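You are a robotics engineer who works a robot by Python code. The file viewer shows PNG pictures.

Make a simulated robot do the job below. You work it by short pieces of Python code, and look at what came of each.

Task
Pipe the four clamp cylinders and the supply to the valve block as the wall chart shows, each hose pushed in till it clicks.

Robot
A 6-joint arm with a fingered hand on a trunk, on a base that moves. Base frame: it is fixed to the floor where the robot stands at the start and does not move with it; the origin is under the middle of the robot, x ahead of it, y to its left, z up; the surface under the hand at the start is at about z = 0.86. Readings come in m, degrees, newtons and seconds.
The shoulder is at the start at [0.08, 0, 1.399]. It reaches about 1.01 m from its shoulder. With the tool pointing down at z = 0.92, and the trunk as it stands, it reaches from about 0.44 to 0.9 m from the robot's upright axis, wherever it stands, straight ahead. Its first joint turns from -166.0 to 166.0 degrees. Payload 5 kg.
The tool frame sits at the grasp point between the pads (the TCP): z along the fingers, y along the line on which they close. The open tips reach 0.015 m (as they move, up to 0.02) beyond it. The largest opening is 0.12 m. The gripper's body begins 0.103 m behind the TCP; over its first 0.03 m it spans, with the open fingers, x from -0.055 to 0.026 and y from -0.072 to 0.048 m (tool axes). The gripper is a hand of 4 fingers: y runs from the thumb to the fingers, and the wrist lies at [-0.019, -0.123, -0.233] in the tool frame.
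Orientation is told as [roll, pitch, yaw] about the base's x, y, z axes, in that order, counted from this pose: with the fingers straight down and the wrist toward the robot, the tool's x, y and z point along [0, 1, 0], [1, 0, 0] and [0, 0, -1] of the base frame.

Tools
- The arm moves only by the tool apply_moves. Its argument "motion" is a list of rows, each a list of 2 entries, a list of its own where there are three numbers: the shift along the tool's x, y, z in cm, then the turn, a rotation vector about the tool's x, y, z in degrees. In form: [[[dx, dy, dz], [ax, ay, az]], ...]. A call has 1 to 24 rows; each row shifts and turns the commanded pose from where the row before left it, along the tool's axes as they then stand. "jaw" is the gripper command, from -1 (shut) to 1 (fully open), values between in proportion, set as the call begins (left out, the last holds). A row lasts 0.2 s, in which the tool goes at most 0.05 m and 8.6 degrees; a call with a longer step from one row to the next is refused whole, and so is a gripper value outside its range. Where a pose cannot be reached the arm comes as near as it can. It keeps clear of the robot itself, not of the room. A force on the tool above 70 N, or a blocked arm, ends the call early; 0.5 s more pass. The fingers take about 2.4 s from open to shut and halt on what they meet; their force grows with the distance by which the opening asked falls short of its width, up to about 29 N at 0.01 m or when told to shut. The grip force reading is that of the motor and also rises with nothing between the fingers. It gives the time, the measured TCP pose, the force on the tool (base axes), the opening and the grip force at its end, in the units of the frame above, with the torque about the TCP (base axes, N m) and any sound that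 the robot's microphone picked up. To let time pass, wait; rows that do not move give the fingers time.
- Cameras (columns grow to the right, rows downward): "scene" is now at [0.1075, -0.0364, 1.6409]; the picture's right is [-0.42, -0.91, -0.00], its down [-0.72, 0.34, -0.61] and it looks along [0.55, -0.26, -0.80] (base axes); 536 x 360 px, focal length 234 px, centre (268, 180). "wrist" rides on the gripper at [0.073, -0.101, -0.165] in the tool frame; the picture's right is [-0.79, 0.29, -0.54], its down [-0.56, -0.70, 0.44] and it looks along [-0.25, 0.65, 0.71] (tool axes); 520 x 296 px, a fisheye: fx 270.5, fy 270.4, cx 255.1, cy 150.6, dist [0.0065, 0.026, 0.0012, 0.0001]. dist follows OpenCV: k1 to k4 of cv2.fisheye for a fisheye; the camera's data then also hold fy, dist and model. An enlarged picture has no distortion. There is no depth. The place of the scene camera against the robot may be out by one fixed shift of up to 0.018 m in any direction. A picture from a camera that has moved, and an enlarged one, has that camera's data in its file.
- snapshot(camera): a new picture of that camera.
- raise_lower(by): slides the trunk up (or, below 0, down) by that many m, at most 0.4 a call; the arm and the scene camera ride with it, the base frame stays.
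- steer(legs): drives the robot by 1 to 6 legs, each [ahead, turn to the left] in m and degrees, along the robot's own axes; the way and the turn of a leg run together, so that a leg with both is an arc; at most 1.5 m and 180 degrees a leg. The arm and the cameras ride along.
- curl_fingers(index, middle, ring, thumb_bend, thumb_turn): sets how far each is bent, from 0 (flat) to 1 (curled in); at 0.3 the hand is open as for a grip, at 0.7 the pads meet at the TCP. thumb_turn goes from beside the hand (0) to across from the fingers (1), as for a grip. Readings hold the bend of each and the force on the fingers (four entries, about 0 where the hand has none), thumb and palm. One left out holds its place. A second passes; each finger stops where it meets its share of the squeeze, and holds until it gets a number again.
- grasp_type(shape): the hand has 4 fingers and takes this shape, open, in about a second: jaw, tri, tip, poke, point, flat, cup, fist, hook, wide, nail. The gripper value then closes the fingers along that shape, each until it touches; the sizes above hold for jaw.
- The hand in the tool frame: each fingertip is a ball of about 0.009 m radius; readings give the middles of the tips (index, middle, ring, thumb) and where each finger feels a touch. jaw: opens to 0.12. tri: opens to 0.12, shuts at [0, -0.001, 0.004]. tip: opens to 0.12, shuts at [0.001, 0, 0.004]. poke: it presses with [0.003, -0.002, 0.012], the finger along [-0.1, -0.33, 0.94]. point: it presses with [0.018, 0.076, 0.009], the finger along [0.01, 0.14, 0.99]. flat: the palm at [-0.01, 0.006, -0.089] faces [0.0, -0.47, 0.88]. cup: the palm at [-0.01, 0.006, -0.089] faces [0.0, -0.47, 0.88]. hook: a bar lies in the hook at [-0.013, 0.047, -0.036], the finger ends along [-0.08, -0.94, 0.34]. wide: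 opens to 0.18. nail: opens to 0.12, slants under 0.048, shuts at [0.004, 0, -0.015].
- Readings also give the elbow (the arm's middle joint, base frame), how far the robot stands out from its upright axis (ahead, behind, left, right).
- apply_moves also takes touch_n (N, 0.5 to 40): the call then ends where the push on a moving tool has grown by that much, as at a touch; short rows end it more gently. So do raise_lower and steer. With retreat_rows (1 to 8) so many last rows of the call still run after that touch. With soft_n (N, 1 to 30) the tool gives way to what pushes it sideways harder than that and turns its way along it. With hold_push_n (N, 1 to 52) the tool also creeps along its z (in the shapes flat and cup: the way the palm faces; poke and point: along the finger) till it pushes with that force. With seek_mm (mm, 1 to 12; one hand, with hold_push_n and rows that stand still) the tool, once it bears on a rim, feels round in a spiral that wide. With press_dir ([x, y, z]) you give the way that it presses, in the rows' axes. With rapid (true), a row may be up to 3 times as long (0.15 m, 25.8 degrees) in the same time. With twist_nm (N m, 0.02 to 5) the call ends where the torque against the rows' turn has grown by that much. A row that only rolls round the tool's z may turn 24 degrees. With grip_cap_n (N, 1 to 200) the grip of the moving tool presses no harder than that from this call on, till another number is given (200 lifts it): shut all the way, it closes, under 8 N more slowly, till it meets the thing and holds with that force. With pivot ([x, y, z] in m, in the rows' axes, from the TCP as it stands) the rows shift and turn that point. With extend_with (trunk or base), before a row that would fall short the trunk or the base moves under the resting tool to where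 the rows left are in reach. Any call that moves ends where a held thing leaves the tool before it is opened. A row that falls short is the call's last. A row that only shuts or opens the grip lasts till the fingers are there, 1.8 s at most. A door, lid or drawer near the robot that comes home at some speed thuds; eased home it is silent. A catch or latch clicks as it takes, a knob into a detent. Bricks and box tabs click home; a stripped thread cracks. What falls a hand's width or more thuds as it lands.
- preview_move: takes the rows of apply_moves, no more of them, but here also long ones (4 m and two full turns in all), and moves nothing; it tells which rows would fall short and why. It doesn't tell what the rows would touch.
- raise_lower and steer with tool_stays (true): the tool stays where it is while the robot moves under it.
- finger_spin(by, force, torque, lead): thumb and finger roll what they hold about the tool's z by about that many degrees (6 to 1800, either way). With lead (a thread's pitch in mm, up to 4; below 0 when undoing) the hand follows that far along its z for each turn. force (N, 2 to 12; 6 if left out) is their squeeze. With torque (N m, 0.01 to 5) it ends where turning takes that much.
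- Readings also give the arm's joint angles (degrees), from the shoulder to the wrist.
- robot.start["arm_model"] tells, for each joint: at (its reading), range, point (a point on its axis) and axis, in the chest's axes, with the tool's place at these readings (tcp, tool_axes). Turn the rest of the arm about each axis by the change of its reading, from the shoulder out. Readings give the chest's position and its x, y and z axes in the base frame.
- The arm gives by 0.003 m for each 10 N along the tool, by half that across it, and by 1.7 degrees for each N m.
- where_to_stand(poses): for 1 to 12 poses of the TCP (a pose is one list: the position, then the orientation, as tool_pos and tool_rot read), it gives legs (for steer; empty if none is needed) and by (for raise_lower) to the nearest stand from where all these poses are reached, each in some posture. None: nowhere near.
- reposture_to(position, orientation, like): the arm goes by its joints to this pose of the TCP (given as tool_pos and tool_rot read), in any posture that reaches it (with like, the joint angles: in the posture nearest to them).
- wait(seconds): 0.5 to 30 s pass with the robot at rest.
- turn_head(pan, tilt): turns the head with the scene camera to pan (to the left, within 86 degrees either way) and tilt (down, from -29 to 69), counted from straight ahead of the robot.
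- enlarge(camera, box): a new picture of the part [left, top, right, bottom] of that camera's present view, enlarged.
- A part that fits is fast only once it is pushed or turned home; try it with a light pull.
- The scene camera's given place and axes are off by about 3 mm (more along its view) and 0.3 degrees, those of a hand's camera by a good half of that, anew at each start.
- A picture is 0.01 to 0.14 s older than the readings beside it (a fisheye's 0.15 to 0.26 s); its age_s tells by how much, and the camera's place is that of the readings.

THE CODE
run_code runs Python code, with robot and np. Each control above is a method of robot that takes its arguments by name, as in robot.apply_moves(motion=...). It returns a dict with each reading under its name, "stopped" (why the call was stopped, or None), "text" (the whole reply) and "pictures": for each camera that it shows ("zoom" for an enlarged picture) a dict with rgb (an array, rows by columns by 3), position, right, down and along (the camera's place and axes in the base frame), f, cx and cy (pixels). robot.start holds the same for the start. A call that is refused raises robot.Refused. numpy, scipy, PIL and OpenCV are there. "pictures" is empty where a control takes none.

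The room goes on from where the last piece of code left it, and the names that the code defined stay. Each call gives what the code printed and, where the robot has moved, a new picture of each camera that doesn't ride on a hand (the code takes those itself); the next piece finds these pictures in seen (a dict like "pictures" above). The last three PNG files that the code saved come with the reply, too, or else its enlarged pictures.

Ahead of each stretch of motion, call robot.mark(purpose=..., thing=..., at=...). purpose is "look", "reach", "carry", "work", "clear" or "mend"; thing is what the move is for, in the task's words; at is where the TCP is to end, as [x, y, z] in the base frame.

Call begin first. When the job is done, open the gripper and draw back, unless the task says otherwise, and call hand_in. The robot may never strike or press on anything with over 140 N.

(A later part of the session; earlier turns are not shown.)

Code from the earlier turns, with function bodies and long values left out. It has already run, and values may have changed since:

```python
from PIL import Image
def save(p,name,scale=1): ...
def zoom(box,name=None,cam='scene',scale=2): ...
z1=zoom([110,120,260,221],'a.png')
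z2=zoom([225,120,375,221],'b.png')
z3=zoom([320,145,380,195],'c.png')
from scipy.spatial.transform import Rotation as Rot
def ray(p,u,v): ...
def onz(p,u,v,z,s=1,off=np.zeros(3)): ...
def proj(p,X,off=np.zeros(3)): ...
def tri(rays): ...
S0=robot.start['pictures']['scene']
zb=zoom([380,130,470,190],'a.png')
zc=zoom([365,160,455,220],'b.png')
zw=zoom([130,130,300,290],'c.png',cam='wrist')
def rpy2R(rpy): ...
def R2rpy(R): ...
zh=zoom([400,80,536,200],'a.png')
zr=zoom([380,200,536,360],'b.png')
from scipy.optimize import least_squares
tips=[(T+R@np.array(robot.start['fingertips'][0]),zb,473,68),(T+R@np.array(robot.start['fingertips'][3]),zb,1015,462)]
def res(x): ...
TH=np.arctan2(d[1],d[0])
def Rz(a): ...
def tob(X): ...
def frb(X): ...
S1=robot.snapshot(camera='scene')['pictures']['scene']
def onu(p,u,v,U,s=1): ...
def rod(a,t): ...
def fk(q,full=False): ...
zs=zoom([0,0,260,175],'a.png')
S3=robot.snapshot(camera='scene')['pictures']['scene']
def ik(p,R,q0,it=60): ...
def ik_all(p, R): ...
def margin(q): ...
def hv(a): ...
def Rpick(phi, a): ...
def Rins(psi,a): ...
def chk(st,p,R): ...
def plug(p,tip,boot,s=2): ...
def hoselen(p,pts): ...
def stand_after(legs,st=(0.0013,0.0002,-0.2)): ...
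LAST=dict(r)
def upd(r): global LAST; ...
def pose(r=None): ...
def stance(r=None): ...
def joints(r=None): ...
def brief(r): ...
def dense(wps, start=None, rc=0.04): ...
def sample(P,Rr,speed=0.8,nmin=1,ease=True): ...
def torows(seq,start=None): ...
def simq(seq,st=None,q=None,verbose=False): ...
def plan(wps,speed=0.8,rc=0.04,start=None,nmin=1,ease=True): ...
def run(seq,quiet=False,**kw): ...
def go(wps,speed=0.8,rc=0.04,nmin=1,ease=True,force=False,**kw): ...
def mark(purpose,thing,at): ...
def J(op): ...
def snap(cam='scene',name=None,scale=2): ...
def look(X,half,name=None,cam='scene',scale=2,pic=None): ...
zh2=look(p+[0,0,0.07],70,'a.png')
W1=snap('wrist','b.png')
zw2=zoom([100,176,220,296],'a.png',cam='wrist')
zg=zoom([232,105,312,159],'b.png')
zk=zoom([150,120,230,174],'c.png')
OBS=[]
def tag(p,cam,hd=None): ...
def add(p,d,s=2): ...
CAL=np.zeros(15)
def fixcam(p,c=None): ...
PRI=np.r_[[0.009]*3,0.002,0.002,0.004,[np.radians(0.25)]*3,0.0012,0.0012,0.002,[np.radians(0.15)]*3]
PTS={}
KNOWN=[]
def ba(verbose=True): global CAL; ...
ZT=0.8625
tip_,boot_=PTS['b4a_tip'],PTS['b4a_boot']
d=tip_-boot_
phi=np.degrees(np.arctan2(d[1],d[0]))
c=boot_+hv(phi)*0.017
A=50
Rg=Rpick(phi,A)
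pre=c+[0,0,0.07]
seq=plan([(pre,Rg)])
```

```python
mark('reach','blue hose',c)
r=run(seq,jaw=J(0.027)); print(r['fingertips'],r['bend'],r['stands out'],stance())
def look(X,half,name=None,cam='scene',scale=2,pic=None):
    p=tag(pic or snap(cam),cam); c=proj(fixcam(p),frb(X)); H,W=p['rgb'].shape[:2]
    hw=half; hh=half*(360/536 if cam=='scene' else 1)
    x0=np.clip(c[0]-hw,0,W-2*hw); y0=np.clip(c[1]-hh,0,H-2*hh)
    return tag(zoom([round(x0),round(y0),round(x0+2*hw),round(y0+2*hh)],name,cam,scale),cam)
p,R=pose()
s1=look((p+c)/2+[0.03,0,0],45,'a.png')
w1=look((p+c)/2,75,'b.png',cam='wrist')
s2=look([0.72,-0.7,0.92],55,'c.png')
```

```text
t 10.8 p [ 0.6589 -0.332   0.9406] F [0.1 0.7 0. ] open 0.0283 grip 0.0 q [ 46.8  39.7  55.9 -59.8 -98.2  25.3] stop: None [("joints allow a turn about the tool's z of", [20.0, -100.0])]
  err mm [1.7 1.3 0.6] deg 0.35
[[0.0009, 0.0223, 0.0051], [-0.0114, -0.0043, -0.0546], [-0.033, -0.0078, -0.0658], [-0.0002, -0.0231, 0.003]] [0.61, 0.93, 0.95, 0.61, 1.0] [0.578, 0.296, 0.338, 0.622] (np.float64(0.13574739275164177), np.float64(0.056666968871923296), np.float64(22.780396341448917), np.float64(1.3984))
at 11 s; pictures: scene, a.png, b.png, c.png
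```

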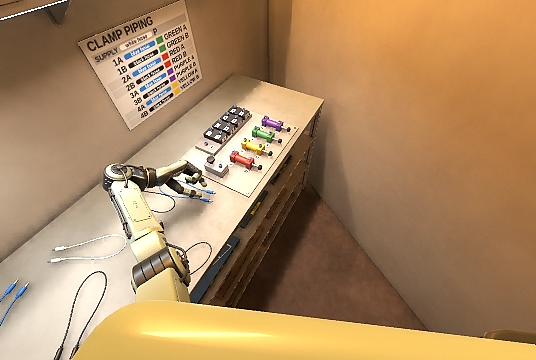

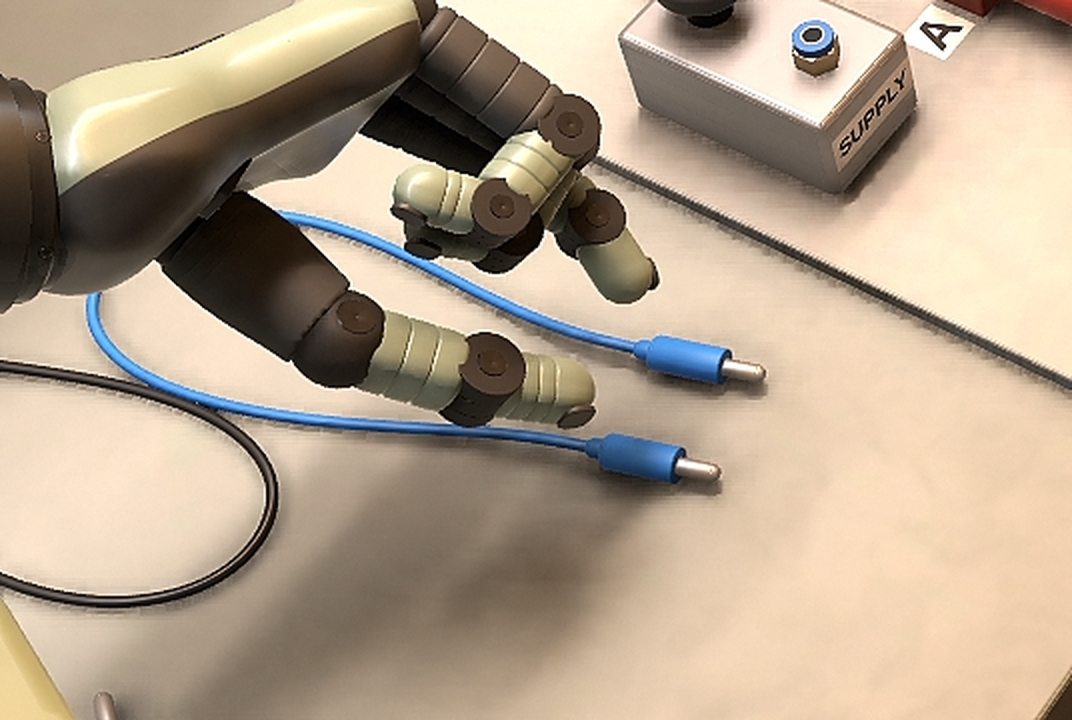

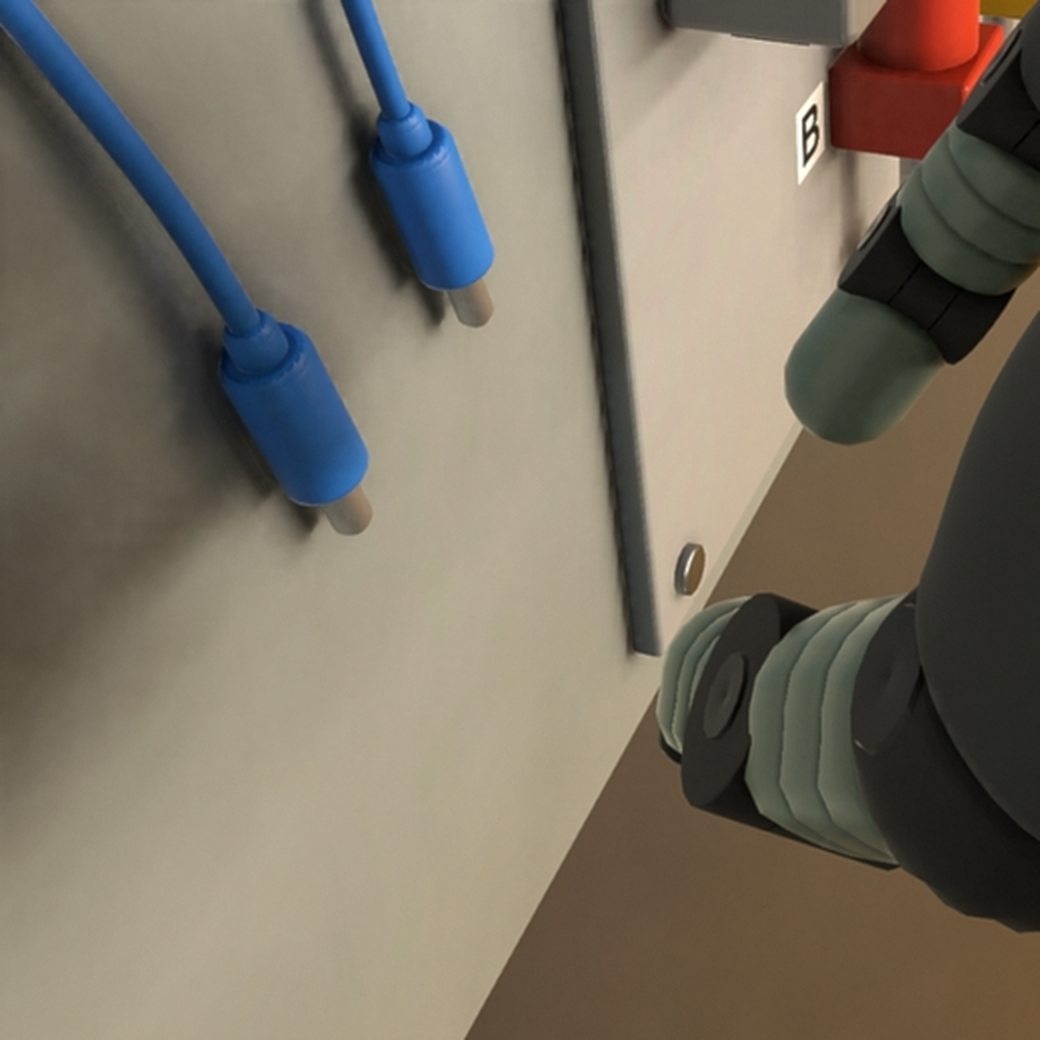

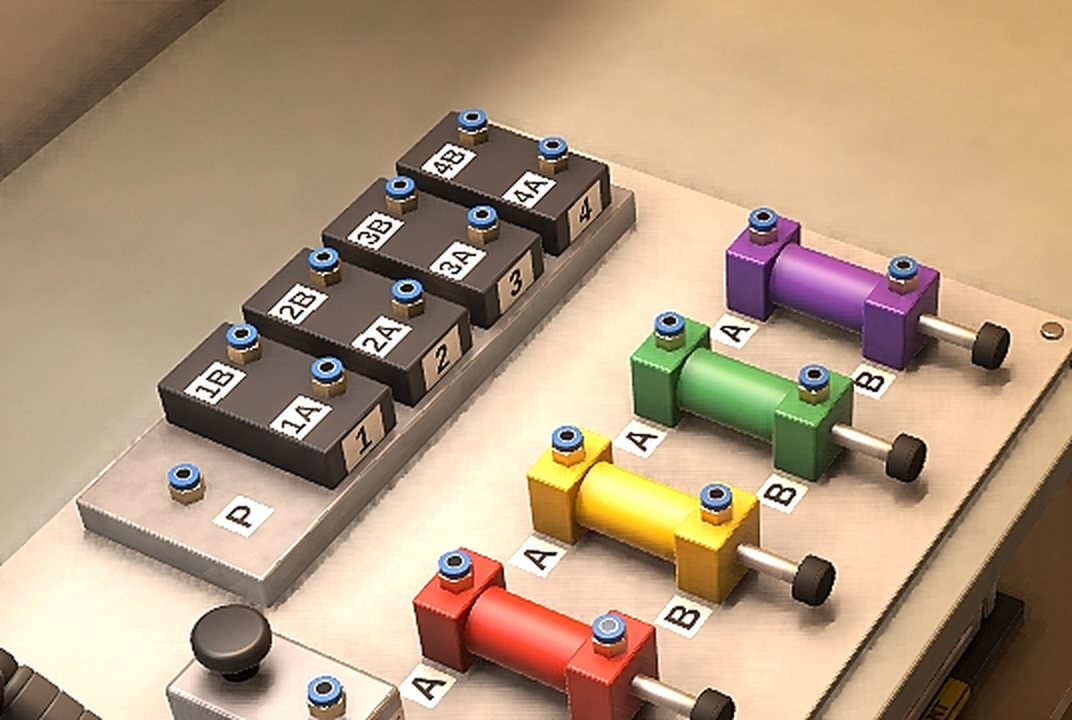

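```python
add(s1,{'b4a_tip':(716,472),'b4b_tip':(763,372),'b4a_boot':(590,446),'b4b_boot':(637,349),'S':(816,34),'labA':(940,34)})
add(w1,{'b4a_tip':(352,518),'b4b_tip':(476,312),'b4a_boot':(243,322),'b4b_boot':(396,110),'labB':(811,133),'screwFL':(694,569)})
add(s2,{'P':(184,474),'1B':(241,334),'2B':(324,257),'3B':(400,186),'4B':(472,118),'1A':(328,367),'2A':(408,289),'3A':(483,215),'4A':(553,146),'rA':(455,562),'yA':(567,437),'gA':(669,323),'pA':(763,218),'rB':(609,626),'yB':(716,494),'gB':(814,374),'pB':(903,265),'S':(325,688),'labA':(429,688),'labB':None}if False else
 {'P':(184,474),'1B':(241,334),'2B':(324,257),'3B':(400,186),'4B':(472,118),'1A':(328,367),'2A':(408,289),'3A':(483,215),'4A':(553,146),'rA':(455,562),'yA':(567,437),'gA':(669,323),'pA':(763,218),'rB':(609,626),'yB':(716,494),'gB':(814,374),'pB':(903,265),'S':(325,688),'labA':(429,688)})
def tipsw(r=None):
    r=r or LAST; p,R=pose(r); return [p+R@np.array(f) for f in r['fingertips']]
tw=tipsw()
KNOWN+= [(frb(tw[0]),s1,627/2,272/2,0.001),(frb(tw[3]),s1,566/2,388/2,0.001),(frb(tw[0]),w1,846/2,380/2,0.0007)]
s=ba()
from PIL import ImageDraw
def overlay(p,balls=(),lines=(),name='a.png',scale=2):
    im=Image.fromarray(p['rgb']); im=im.resize((int(im.width*scale),int(im.height*scale)),Image.LANCZOS); dr=ImageDraw.Draw(im); q=fixcam(p)
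    for X,rad,col in balls:
        c=proj(q,frb(X))*scale; rr=max(rad*p['f']/((frb(X)-q['position'])@q['along'])*scale,2); dr.ellipse([c[0]-rr,c[1]-rr,c[0]+rr,c[1]+rr],outline=col)
    for a,b,col in lines:
        dr.line([tuple(proj(q,frb(a))*scale),tuple(proj(q,frb(b))*scale)],fill=col)
    im.save(name)
tip_,boot_=PTS['b4a_tip'],PTS['b4a_boot']; d=tip_-boot_; phi=np.degrees(np.arctan2(d[1],d[0])); print(phi,np.linalg.norm(d))
cc=boot_+d/np.linalg.norm(d)*0.018; y_=hv(phi+90)
balls=[(tw[0],0.009,'red'),(tw[3],0.009,'red'),(cc+y_*0.0225+[0,0,0.002],0.009,'lime'),(cc-y_*0.0225+[0,0,0.002],0.009,'lime'),(cc,0.007,'yellow')]+[(boot_+d/np.linalg.norm(d)*t,0,'white') for t in np.arange(0,0.046,0.005)]
overlay(s1,balls,name='a.png'); overlay(w1,balls,name='b.png')
```

```text
cal [-0.0051  0.003   0.0027 -0.     -0.0007  0.0015 -0.0011  0.0012  0.0011  0.0013  0.0023  0.0009 -0.      0.002   0.0028] rms 0.5877639408315877 max 2.0158894770635984
1A [ 0.8034 -0.6472  0.9176] [4.1 4.  4.4]
1B [ 0.8545 -0.647   0.9176] [4.3 4.  4.4]
2A [ 0.8032 -0.714   0.9176] [4.1 4.4 4.4]
2B [ 0.8543 -0.7143  0.9176] [4.4 4.4 4.4]
3A [ 0.8029 -0.7809  0.9176] [4.1 4.8 4.4]
3B [ 0.8539 -0.7813  0.9176] [4.5 4.8 4.4]
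4A [ 0.8029 -0.848   0.9176] [4.2 5.1 4.4]
4B [ 0.854  -0.8484  0.9176] [4.5 5.2 4.4]
P [ 0.8312 -0.567   0.9012] [7.3 6.2 8.2]
S [ 0.68   -0.4764  0.9214] [0.7 0.5 1. ]
b4a_boot [ 0.6761 -0.3283  0.865 ] [0.5 0.4 0.6]
b4a_tip [ 0.6322 -0.3402  0.8644] [0.5 0.4 0.6]
b4b_boot [ 0.6865 -0.3674  0.8656] [0.5 0.4 0.6]
b4b_tip [ 0.6424 -0.3792  0.8651] [0.5 0.4 0.6]
gA [ 0.6798 -0.7598  0.9124] [3.3 4.4 4.1]
gB [ 0.5987 -0.7602  0.9124] [2.7 4.4 4.1]
labA [ 0.6743 -0.533   0.8695] [0.6 0.5 0.7]
labB [ 0.5942 -0.5327  0.8695] [0.6 0.5 0.6]
pA [ 0.6795 -0.8546  0.9124] [3.3 5.1 4.1]
pB [ 0.5987 -0.8548  0.9124] [2.9 5.1 4.1]
rA [ 0.68   -0.5716  0.9124] [3.2 3.3 4.1]
rB [ 0.5989 -0.5717  0.9124] [2.7 3.3 4.1]
screwBL [ 0.8817 -0.4418  0.8701] [0.9 0.7 0.6]
screwFL [ 0.5306 -0.4405  0.8701] [0.6 0.4 0.6]
yA [ 0.6799 -0.6655  0.9124] [3.2 3.8 4.1]
yB [ 0.5987 -0.6653  0.9124] [2.7 3.8 4.1]
-164.856178018876 0.04547512267901158
at 11 s; pictures: a.png, b.png
```

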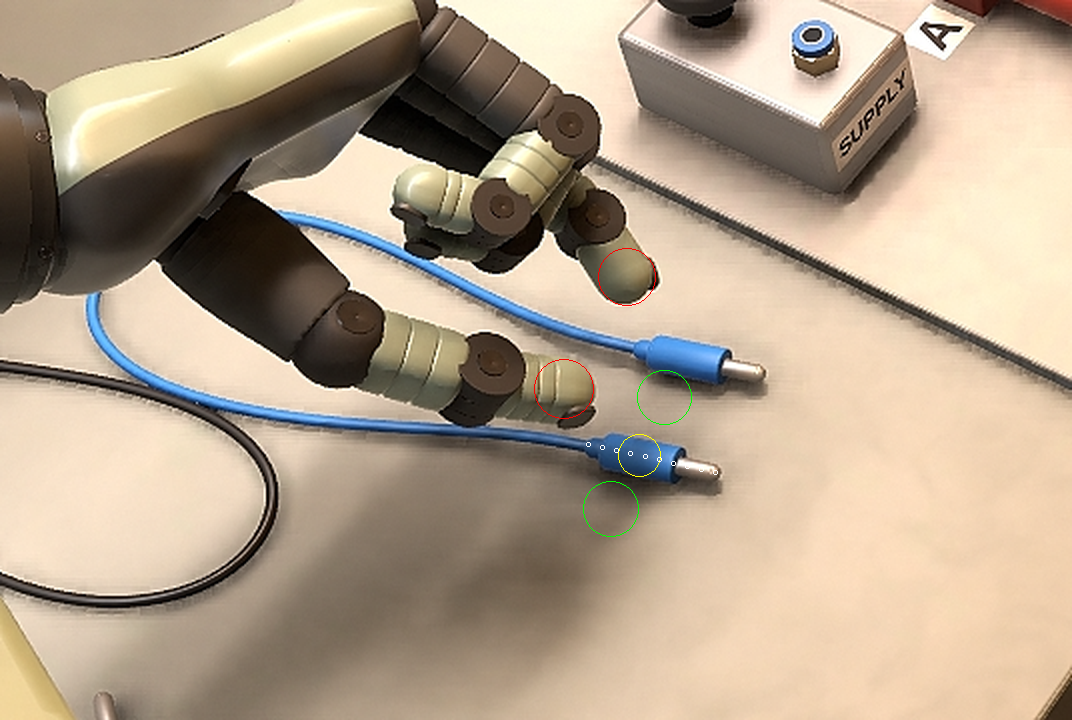

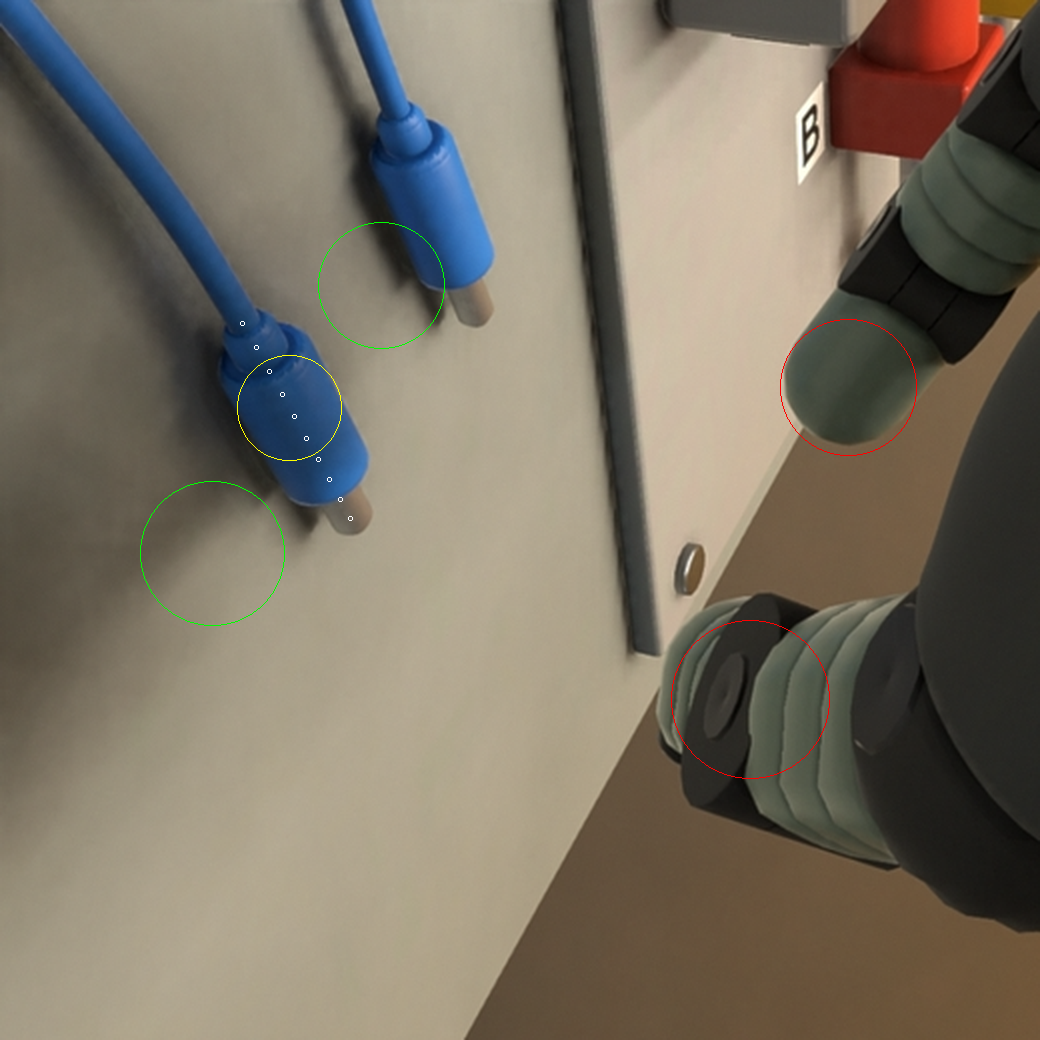

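```python
ZT=0.8585
PIN=np.array([0.0003,0,0.0040])   # middle between the tips in the tool frame
def Rgrasp(phi,a,roll=1.5):
    # lower the thumb side a little so both tips meet the bench together
    return Rot.from_rotvec(hv(phi)*np.radians(roll)).as_matrix()@Rpick(phi,a)
Rg=Rgrasp(phi,A); print(Rg[:,1])
cc[2]=ZT+0.009
tgt=cc-Rg@PIN
r=go([(tgt+[0,0,0.006],Rg)],speed=0.5,jaw=J(0.023))
r=go([(tgt+[0,0,-0.004],Rg)],nmin=5,ease=False,touch_n=2.0)
print(r['text']); print(tipsw())
p,R=pose()
s1=look(p,30,'a.png'); w1=look(p,50,'b.png',cam='wrist')
```

```text
[ 0.2612 -0.9649  0.0262]
t 11.9 p [ 0.6604 -0.3325  0.8766] F [-0.7  0.4  0.3] open 0.0204 grip 0.1 q [ 46.5  42.3  39.6 -59.7 -91.6  37.9] stop: None [("joints allow a turn about the tool's z of", [10.0, -90.0])]
  err mm [-1.1 -0.3  0.3] deg 0.53
t 13.1 p [ 0.6609 -0.3328  0.8739] F [ 1.3 -0.5  0.3] open 0.0205 grip 0.0 q [ 46.6  42.7  38.5 -59.6 -91.   38.5] stop: stopped in row 3: the force on the tool changed by as much as was asked; the commanded pose now lies on the row's line, as far along as the tool got [('touch', [None, None, None, [0.0043, -0.0266, 0.0162]]), ("joints allow a turn about the tool's z of", [10.0, -90.0]), ('stopped in row 3', "the force on the tool changed by as much as was asked; the commanded pose now lies on the row's line, as far along as the tool got")]
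  err mm [-0.7 -0.6  7.6] deg 0.39
time_s: 13.1
tool_pos: [0.4805, -0.5627, 0.8739]
tool_rot: [-50.2, -1.3, -97.9]
ft_force: [1.0, -1.0, 0.3]
wrist_torque: [0.02, 0.0, 0.02]
opening: 0.0205
gripper_force: 0.0
shape: tip
bend: [0.61, 0.93, 0.95, 0.63, 1.0]
finger forces: [0.0, 0.1, 0.0, 0.1, 0.6, 0.1]
fingertips: [[0.0003, 0.0207, 0.0048], [-0.0116, -0.004, -0.0559], [-0.0333, -0.0078, -0.0652], [0.0003, -0.0221, 0.0037]]
touch: [-, -, -, [0.0043, -0.0266, 0.0162]]
joint angles: [46.6, 42.7, 0.0, 38.5, -59.6, -91.0, 38.5]
elbow: [0.4366, -0.2217, 1.128]
joints allow a turn about the tool's z of: [10.0, -90.0]
trunk travel left (down, up): [-0.678, 0.162]
robot x, y, heading: [0.1498, -0.0035, -0.0]
stands out: [0.58, 0.296, 0.338, 0.623]
chest position: [0.1469, -0.0001, 1.3983]
chest axes: [[1.0, 0.0001, 0.0], [-0.0001, 1.0, 0.0], [0.0, 0.0, 1.0]]
head pan, tilt: [-83.9, 52.0]
stopped in row 3: the force on the tool changed by as much as was asked; the commanded pose now lies on the row's line, as far along as the tool got
[array([ 0.6628, -0.3538,  0.8711]), array([ 0.6939, -0.3189,  0.9185]), array([ 0.6863, -0.3164,  0.941 ]), array([ 0.6526, -0.3122,  0.8708])]
at 13 s; pictures: scene, a.png, b.png
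```

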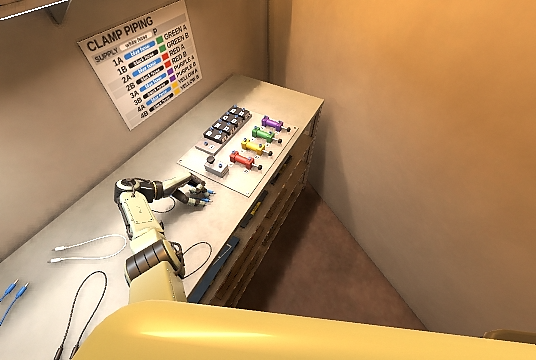

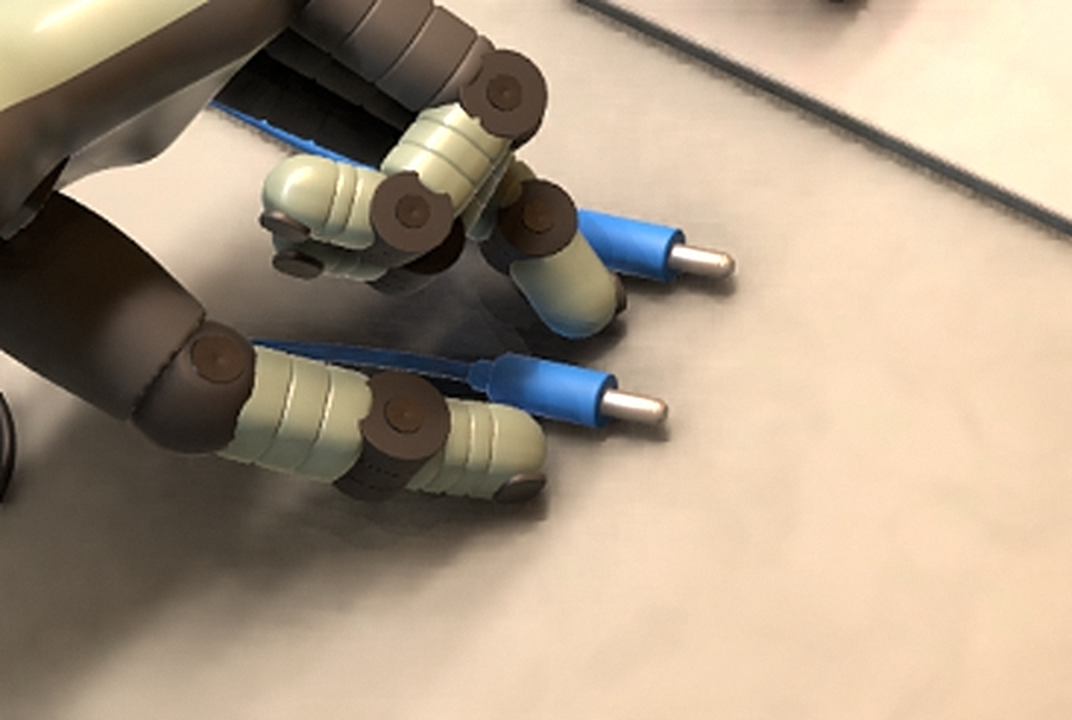

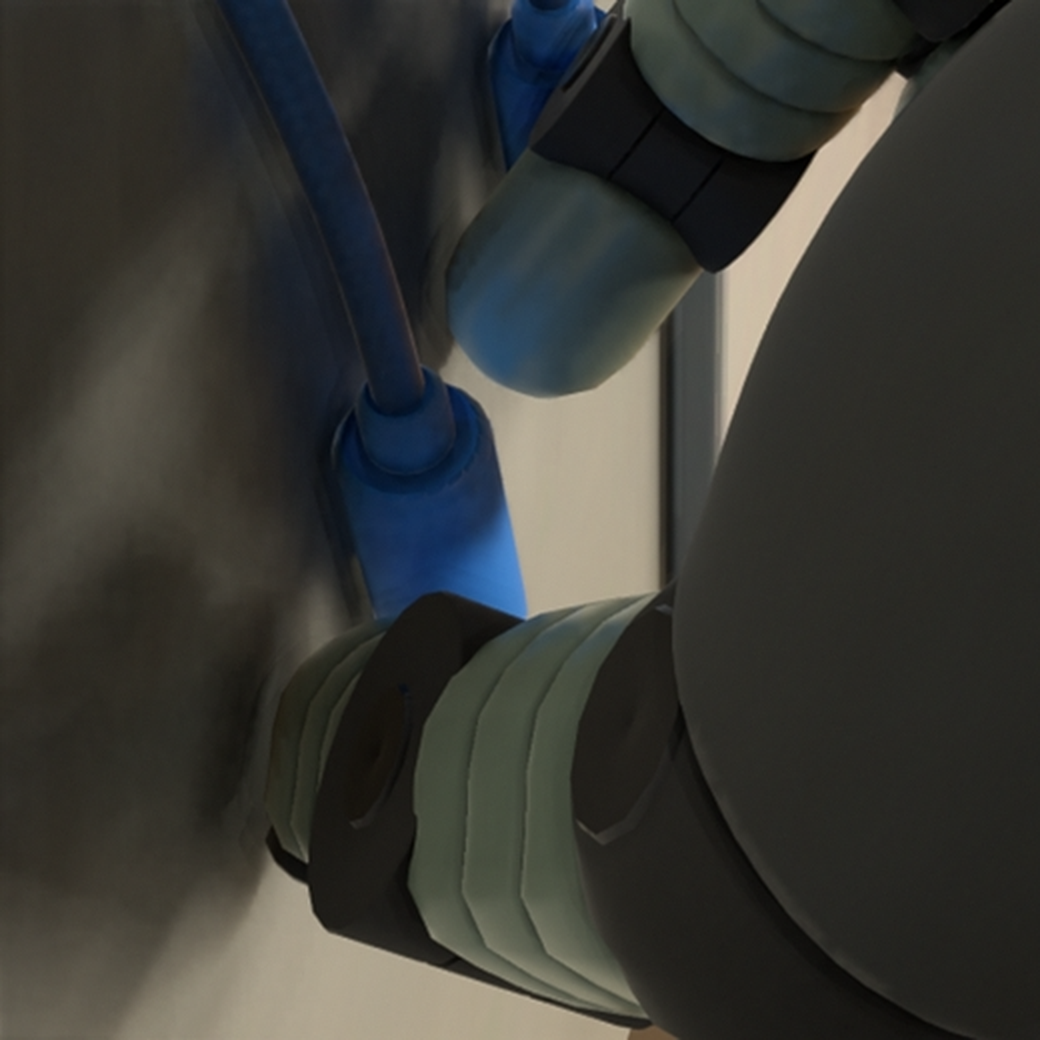

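```python
ZT=0.860
Rg=Rgrasp(phi,A,-1.5)
cc[2]=ZT+0.0093
tgt=cc-Rg@PIN
r=go([(tgt,Rg)],nmin=2,ease=False)
print(r['finger forces'],r.get('touch'))
r=upd(robot.apply_moves(motion=[[[0,0,0],[0,0,0]]]*2,jaw=-1)); print(r['text']); print(tipsw())
p,R=pose()
s1=look(p,30,'a.png'); w1=look(p,50,'b.png',cam='wrist')
```

```text
t 14.0 p [ 0.6612 -0.333   0.8739] F [-1.  -0.8  5. ] open 0.0253 grip 0.1 q [ 47.1  42.7  39.5 -57.6 -91.2  36. ] stop: None [('touch', [[0.0036, 0.0229, 0.0147], None, None, None]), ("joints allow a turn about the tool's z of", [10.0, -90.0])]
  err mm [-0.4 -0.7  1.8] deg 0.46
[4.6, 0.0, 0.0, 0.0, 0.1, 0.1] [[0.0036, 0.0229, 0.0147], None, None, None]
time_s: 15.5
tool_pos: [0.4815, -0.5623, 0.8742]
tool_rot: [-49.8, 1.2, -97.4]
ft_force: [-1.3, 0.3, 3.8]
mean force: [-0.56, -1.14, 6.05]
wrist_torque: [0.07, -0.01, 0.05]
opening: 0.0031
gripper_force: 28.9
shape: tip
bend: [0.75, 0.95, 0.98, 0.74, 1.0]
finger forces: [0.0, 0.0, 0.0, 0.0, 0.0, 0.0]
fingertips: [[0.0066, -0.0083, -0.002], [-0.0109, -0.0041, -0.0601], [-0.0336, -0.008, -0.0702], [-0.0084, 0.0038, -0.0032]]
joint angles: [47.0, 42.7, 0.0, 39.5, -57.5, -91.1, 35.9]
elbow: [0.4332, -0.2223, 1.1238]
joints allow a turn about the tool's z of: [10.0, -90.0]
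trunk travel left (down, up): [-0.678, 0.162]
robot x, y, heading: [0.1498, -0.0035, -0.0]
stands out: [0.578, 0.296, 0.338, 0.625]
chest position: [0.1467, 0.0008, 1.3987]
chest axes: [[1.0, 0.0001, 0.0], [-0.0001, 1.0, 0.0], [0.0, 0.0, 1.0]]
head pan, tilt: [-83.9, 52.0]
[array([ 0.665 , -0.3225,  0.8706]), array([ 0.6983, -0.3188,  0.9214]), array([ 0.6907, -0.3173,  0.9453]), array([ 0.6598, -0.3367,  0.8826])]
at 16 s; pictures: scene, a.png, b.png
```

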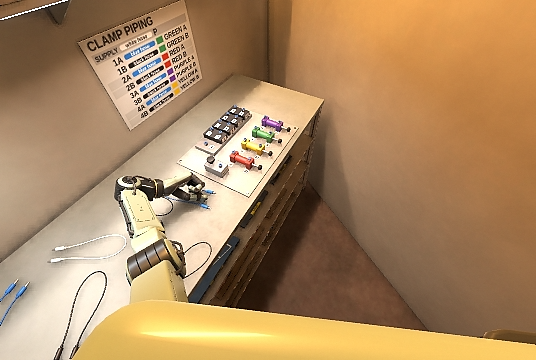

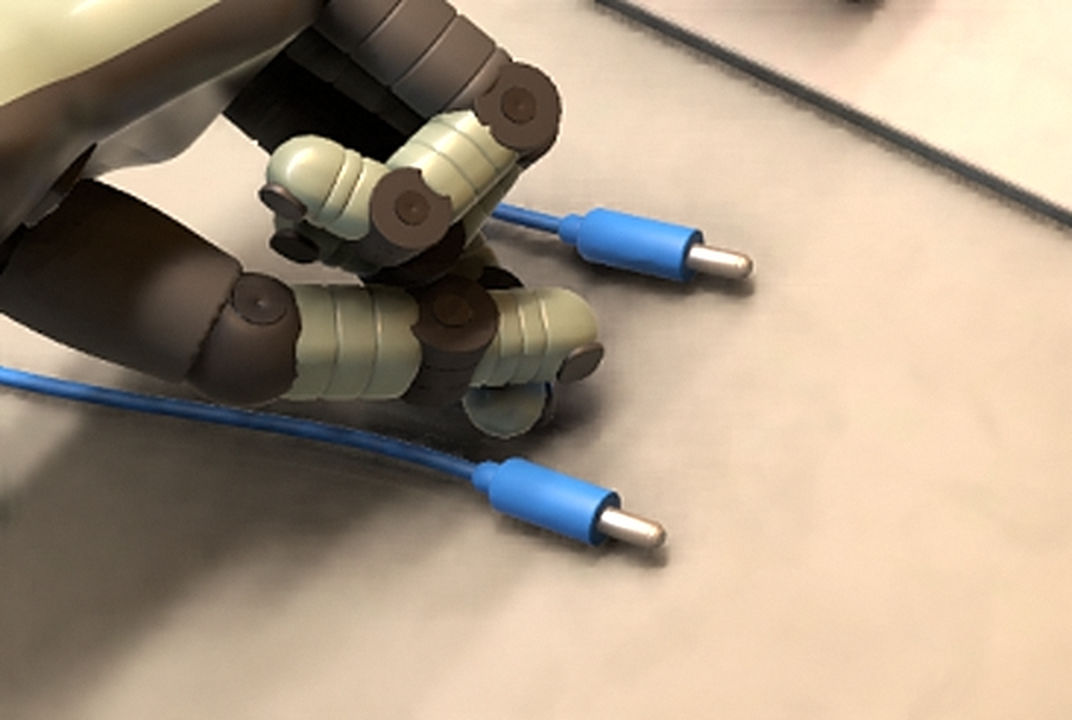

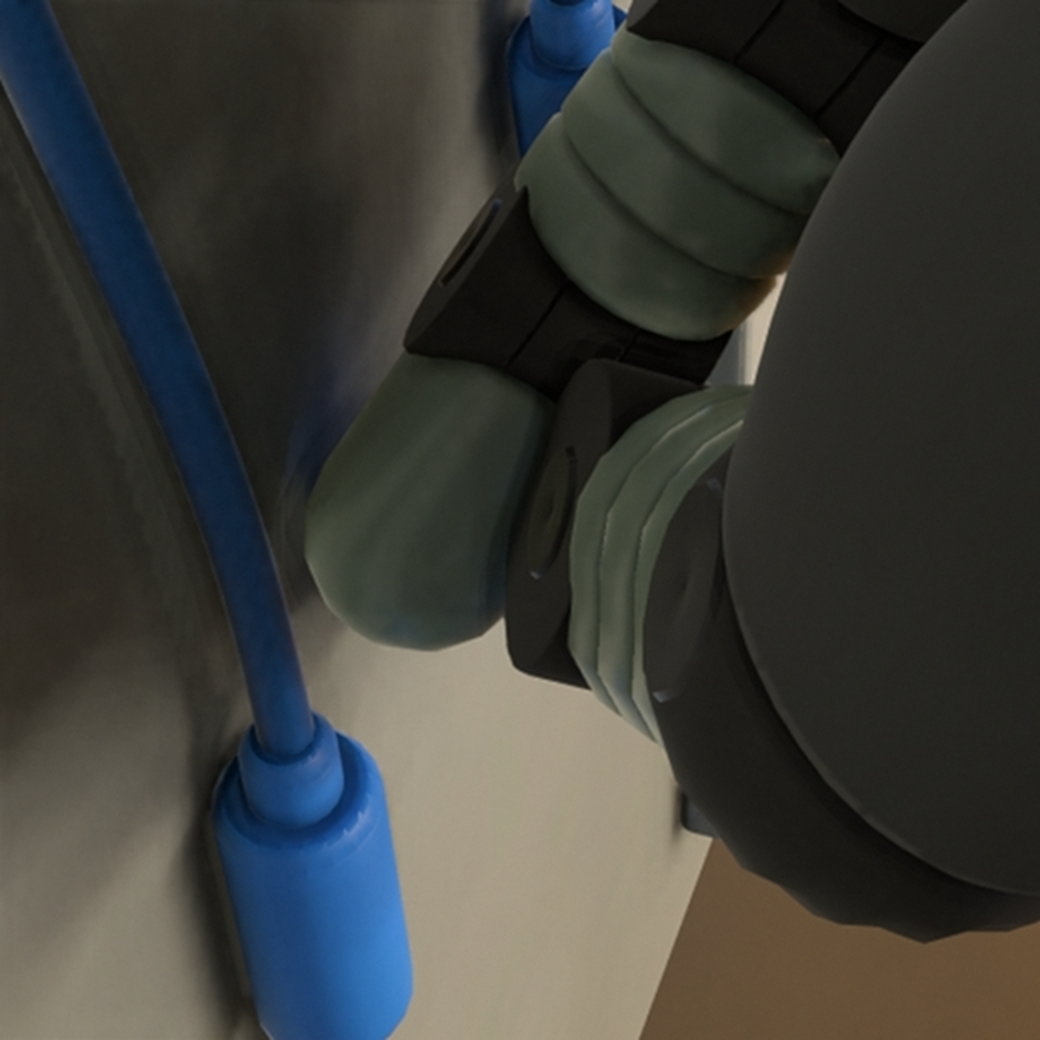

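```python
def onb(p,u,v,z,s=2): return tob(onz(fixcam(p),u,v,z,s))
def trib(obs,s=2):
    X,e=tri([ray(fixcam(p),u/s,v/s) for p,u,v in obs]); return tob(X),np.round(e,4)
ZT=0.8603
bo,e=trib([(s1,476,474),(w1,283,742)]); print(bo,e)
ti=onb(s1,661,536,bo[2]); d=ti-bo; phi=np.degrees(np.arctan2(d[1],d[0])); print(ti,phi,np.linalg.norm(d))
bo2=onb(s1,562,227,bo[2]); ti2=onb(s1,750,264,bo[2]); print(bo2,ti2)
cc=bo+hv(phi)*0.018; cc[2]=ZT+0.0105
Rg=Rgrasp(phi,A,2.0); tgt=cc-Rg@PIN
p,R=pose()
mark('mend','blue hose',tgt)
r=go([(p+[0,0,0.018],R)],nmin=2)
r=go([(tgt+[0,0,0.022],Rg)],nmin=4,jaw=J(0.027)); print(r['fingertips'])
r=go([(tgt+[0,0,0.003],Rg)],nmin=3); print(r['fingertips'],r['finger forces'],r.get('touch')); tw=tipsw(); print(tw[0],tw[3],cc)
s1=look(cc,30,'a.png'); w1=look(cc,50,'b.png',cam='wrist')
```

```text
[ 0.6606 -0.3045  0.8667] [0.0001 0.0001]
[ 0.6151 -0.3113  0.8667] -171.45459578500225 0.04603723413278865
[ 0.6856 -0.3667  0.8667] [ 0.6413 -0.3792  0.8667]
t 16.6 p [ 0.6616 -0.3322  0.8893] F [ 0.4  0.1 -0.2] open 0.0 grip 29.1 q [ 47.   41.6  44.6 -57.4 -93.2  32.6] stop: None [("joints allow a turn about the tool's z of", [10.0, -90.0])]
  err mm [-0.1 -0.1 -2.9] deg 0.22
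t 17.9 p [ 0.6458 -0.3065  0.8958] F [0.2 0.2 0.6] open 0.0262 grip 0.1 q [  45.5   40.3   46.6  -59.3 -100.2   37.9] stop: None [("joints allow a turn about the tool's z of", [10.0, -110.0])]
  err mm [0.2 0.1 0.2] deg 0.10
[[0.0011, 0.0221, 0.005], [-0.0102, -0.0055, -0.057], [-0.0332, -0.008, -0.0661], [-0.0008, -0.0236, 0.0037]]
t 18.9 p [ 0.6454 -0.3065  0.8775] F [ 0.4  0.6 -0.7] open 0.0262 grip 0.1 q [ 45.5  41.5  41.2 -58.7 -98.1  41.4] stop: None [("joints allow a turn about the tool's z of", [10.0, -100.0])]
  err mm [-0.3  0.1  0.9] deg 0.22
[[0.0011, 0.0221, 0.005], [-0.0102, -0.0055, -0.057], [-0.0332, -0.008, -0.0661], [-0.0008, -0.0236, 0.0037]] [0.1, 0.1, 0.0, 0.0, 0.1, 0.1] None
[ 0.6455 -0.3289  0.8742] [ 0.6386 -0.2837  0.875 ] [ 0.6428 -0.3071  0.8708]
at 19 s; pictures: scene, a.png, b.png
```

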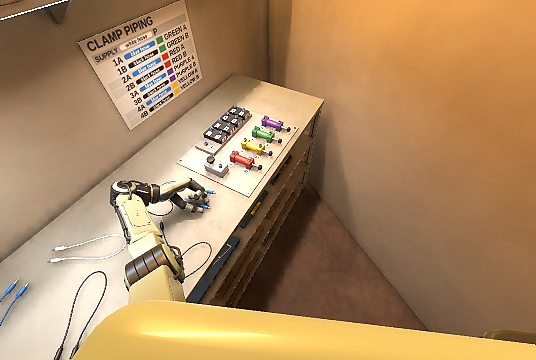

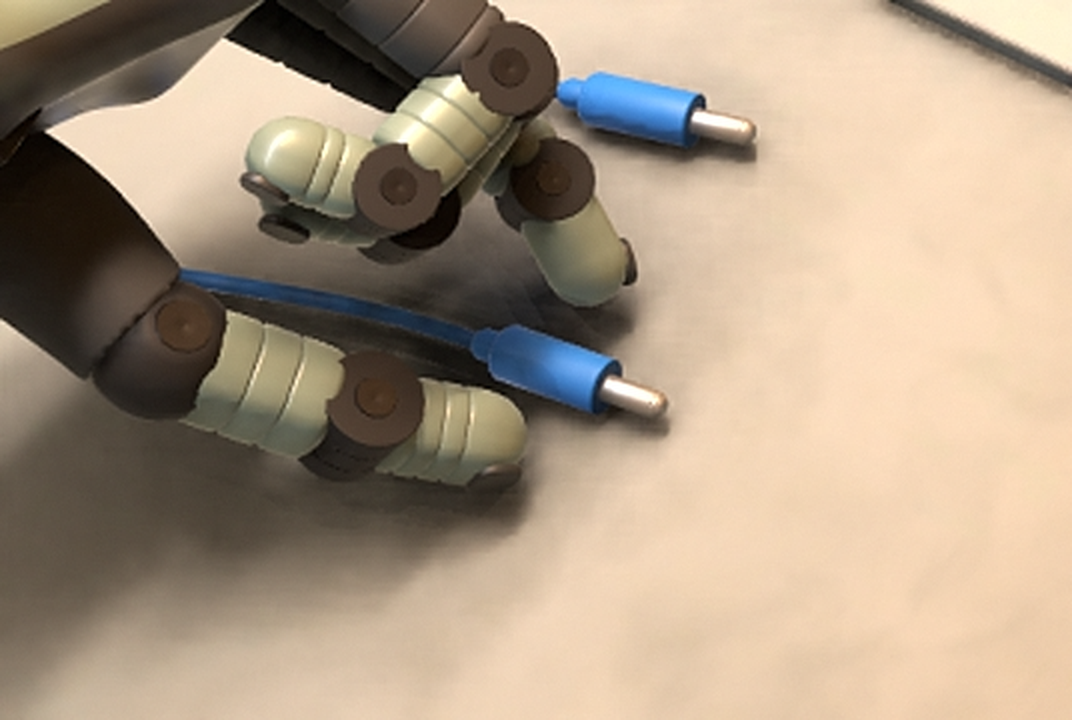

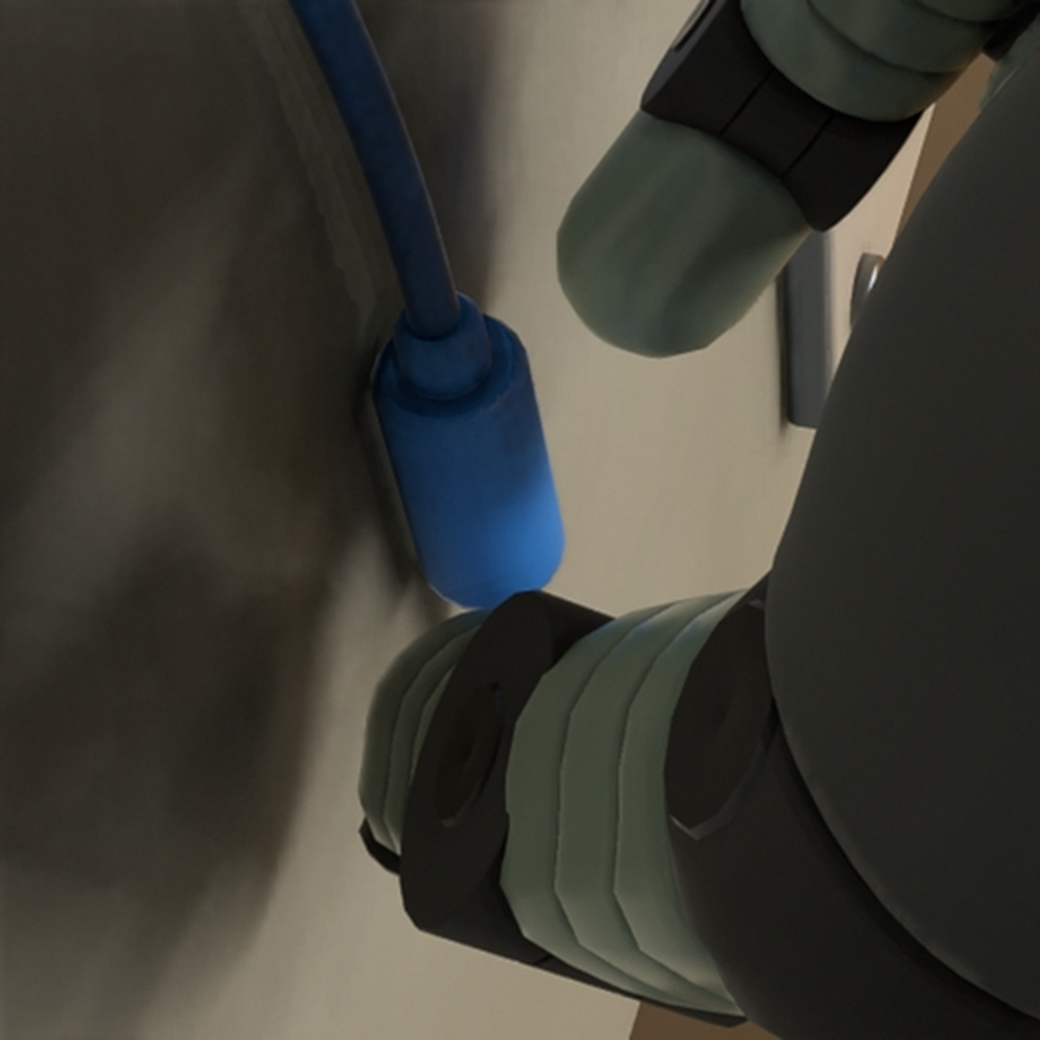

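```python
t2=tgt.copy(); t2[2]=0.8725
r=go([(t2,Rg)],nmin=2,ease=False); print(r['fingertips'],r['finger forces'],r.get('touch')); tw=tipsw(); print(tw[0],tw[3])
Z=[[0,0,0],[0,0,0]]
def fin(r):
    tw=tipsw(r); print('  tips',r['fingertips'][0],r['fingertips'][3],'ff',r['finger forces'],'touch',r.get('touch'),'open',r['opening'],'grip',r['gripper_force'],'F',np.round(tob(r.get('mean force',r['ft_force'])),1),'z',round(tw[0][2],4),round(tw[3][2],4),'t',r['time_s'],r['stopped'],[ (k,r[k]) for k in r if 'sound' in k or 'heard' in k])
r=upd(robot.apply_moves(motion=[Z]*2,jaw=-1,grip_cap_n=5)); fin(r)
s1=look(cc,30,'a.png'); w1=look(cc,50,'b.png',cam='wrist')
```

```text
t 19.8 p [ 0.6477 -0.3069  0.8722] F [-0.4 -0.1  3.5] open 0.0269 grip 0.1 q [ 45.3  41.8  39.7 -58.7 -97.3  42.4] stop: None [('touch', [None, None, None, [0.0015, -0.0276, 0.0153]]), ("joints allow a turn about the tool's z of", [10.0, -100.0])]
  err mm [ 2.1 -0.3 -0.3] deg 0.27
[[0.0011, 0.0221, 0.005], [-0.0102, -0.0055, -0.057], [-0.0332, -0.008, -0.0661], [-0.0022, -0.024, 0.0033]] [0.1, 0.0, 0.1, 0.1, 2.9, 0.0] [None, None, None, [0.0015, -0.0276, 0.0153]]
[ 0.648  -0.3293  0.869 ] [ 0.6401 -0.2838  0.8709]
  tips [0.0006, 0.0162, 0.0056] [-0.0012, -0.0149, 0.004] ff [4.8, 0.0, 0.0, 0.0, 0.3, 0.0] touch [[0.005, 0.0187, 0.017], None, None, [0.0045, -0.0184, 0.0159]] open 0.0078 grip 0.1 F [ 0.  -0.   4.1] z 0.8699 0.8711 t 20.7 None []
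at 21 s; pictures: scene, a.png, b.png
```

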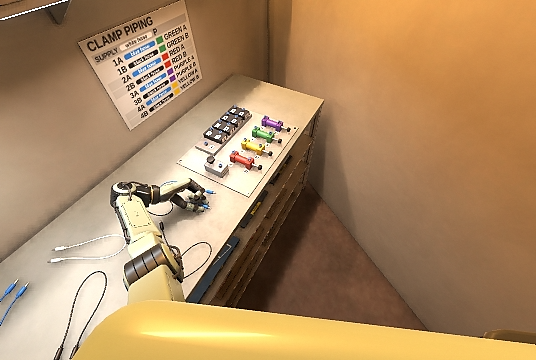

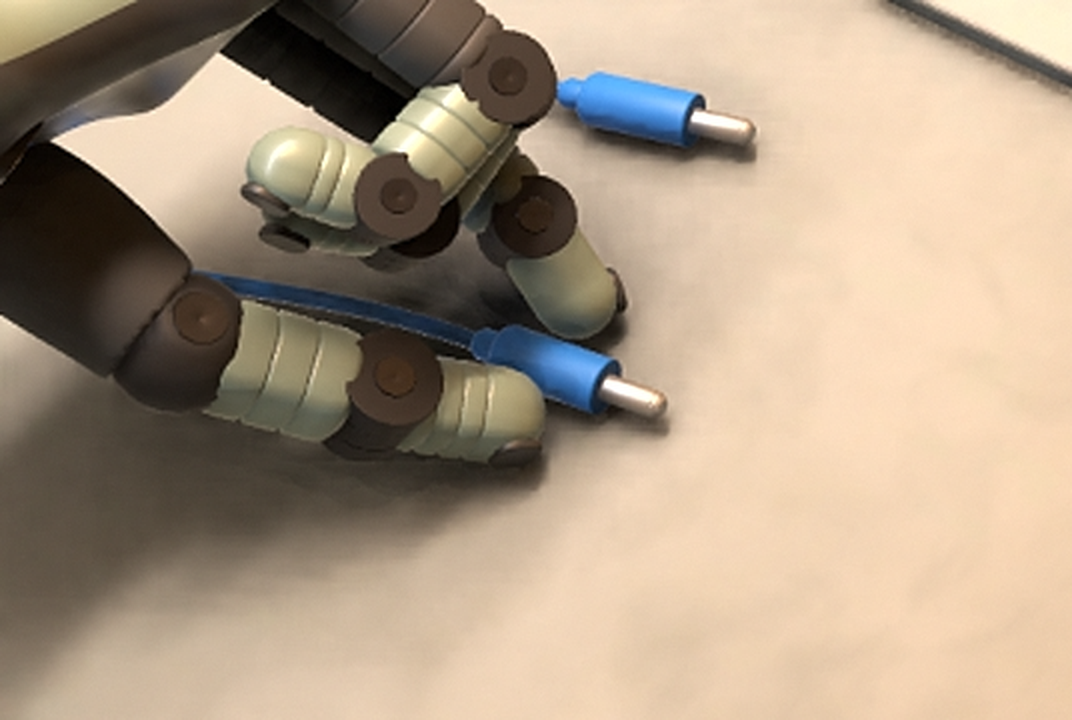

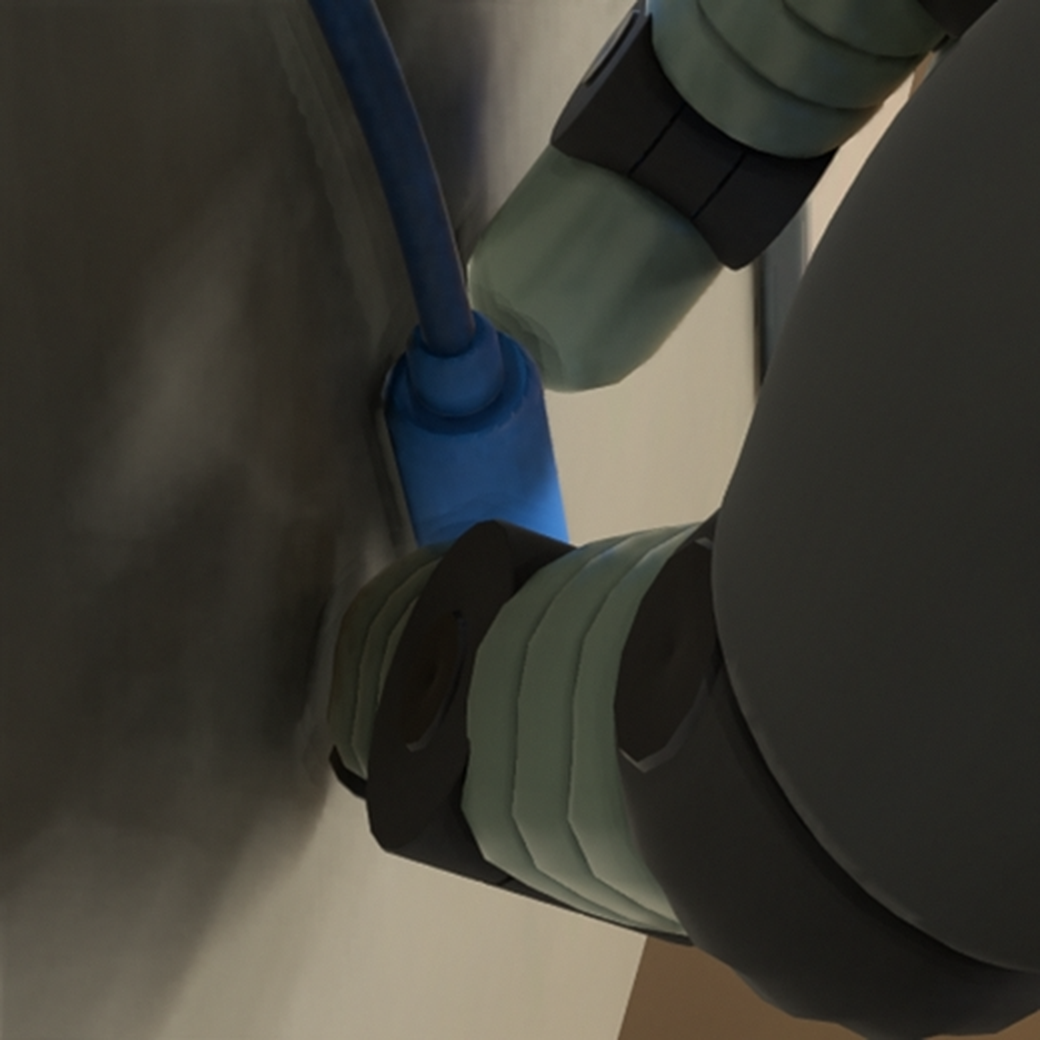

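```python
mark('reach','blue hose',t2)
r=upd(robot.apply_moves(motion=[Z]*3)); fin(r); print(r['text'])
```

```text
tips [0.0013, 0.0119, 0.0057] [0.0005, -0.013, 0.0036] ff [10.2, 0.0, 0.1, 0.0, 5.1, 0.0] touch [[0.0045, 0.0098, 0.0111], None, None, [0.0023, -0.0057, 0.0045]] open 0.0051 grip 5.1 F [ 0.4 -1.3  5.2] z 0.8694 0.8704 t 21.8 None []
time_s: 21.8
tool_pos: [0.4776, -0.5337, 0.8736]
tool_rot: [-50.1, -2.4, -104.1]
ft_force: [0.5, -0.9, 5.0]
mean force: [-0.09, -1.34, 5.17]
wrist_torque: [-0.08, 0.07, 0.04]
opening: 0.0051
gripper_force: 5.1
shape: tip
bend: [0.66, 0.98, 1.0, 0.67, 1.0]
finger forces: [10.2, 0.0, 0.1, 0.0, 5.1, 0.0]
fingertips: [[0.0013, 0.0119, 0.0057], [-0.0115, -0.0048, -0.0639], [-0.0334, -0.0064, -0.0737], [0.0005, -0.013, 0.0036]]
touch: [[0.0045, 0.0098, 0.0111], -, -, [0.0023, -0.0057, 0.0045]]
joint angles: [45.3, 41.8, 0.0, 39.8, -59.0, -97.3, 42.5]
elbow: [0.436, -0.2134, 1.1217]
joints allow a turn about the tool's z of: [10.0, -100.0]
trunk travel left (down, up): [-0.678, 0.162]
robot x, y, heading: [0.1498, -0.0035, -0.0]
stands out: [0.587, 0.296, 0.338, 0.601]
chest position: [0.1469, 0.0005, 1.3992]
chest axes: [[1.0, 0.0001, 0.0002], [-0.0001, 1.0, -0.0001], [-0.0002, 0.0001, 1.0]]
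head pan, tilt: [-83.9, 52.0]
at 22 s; pictures: scene
```

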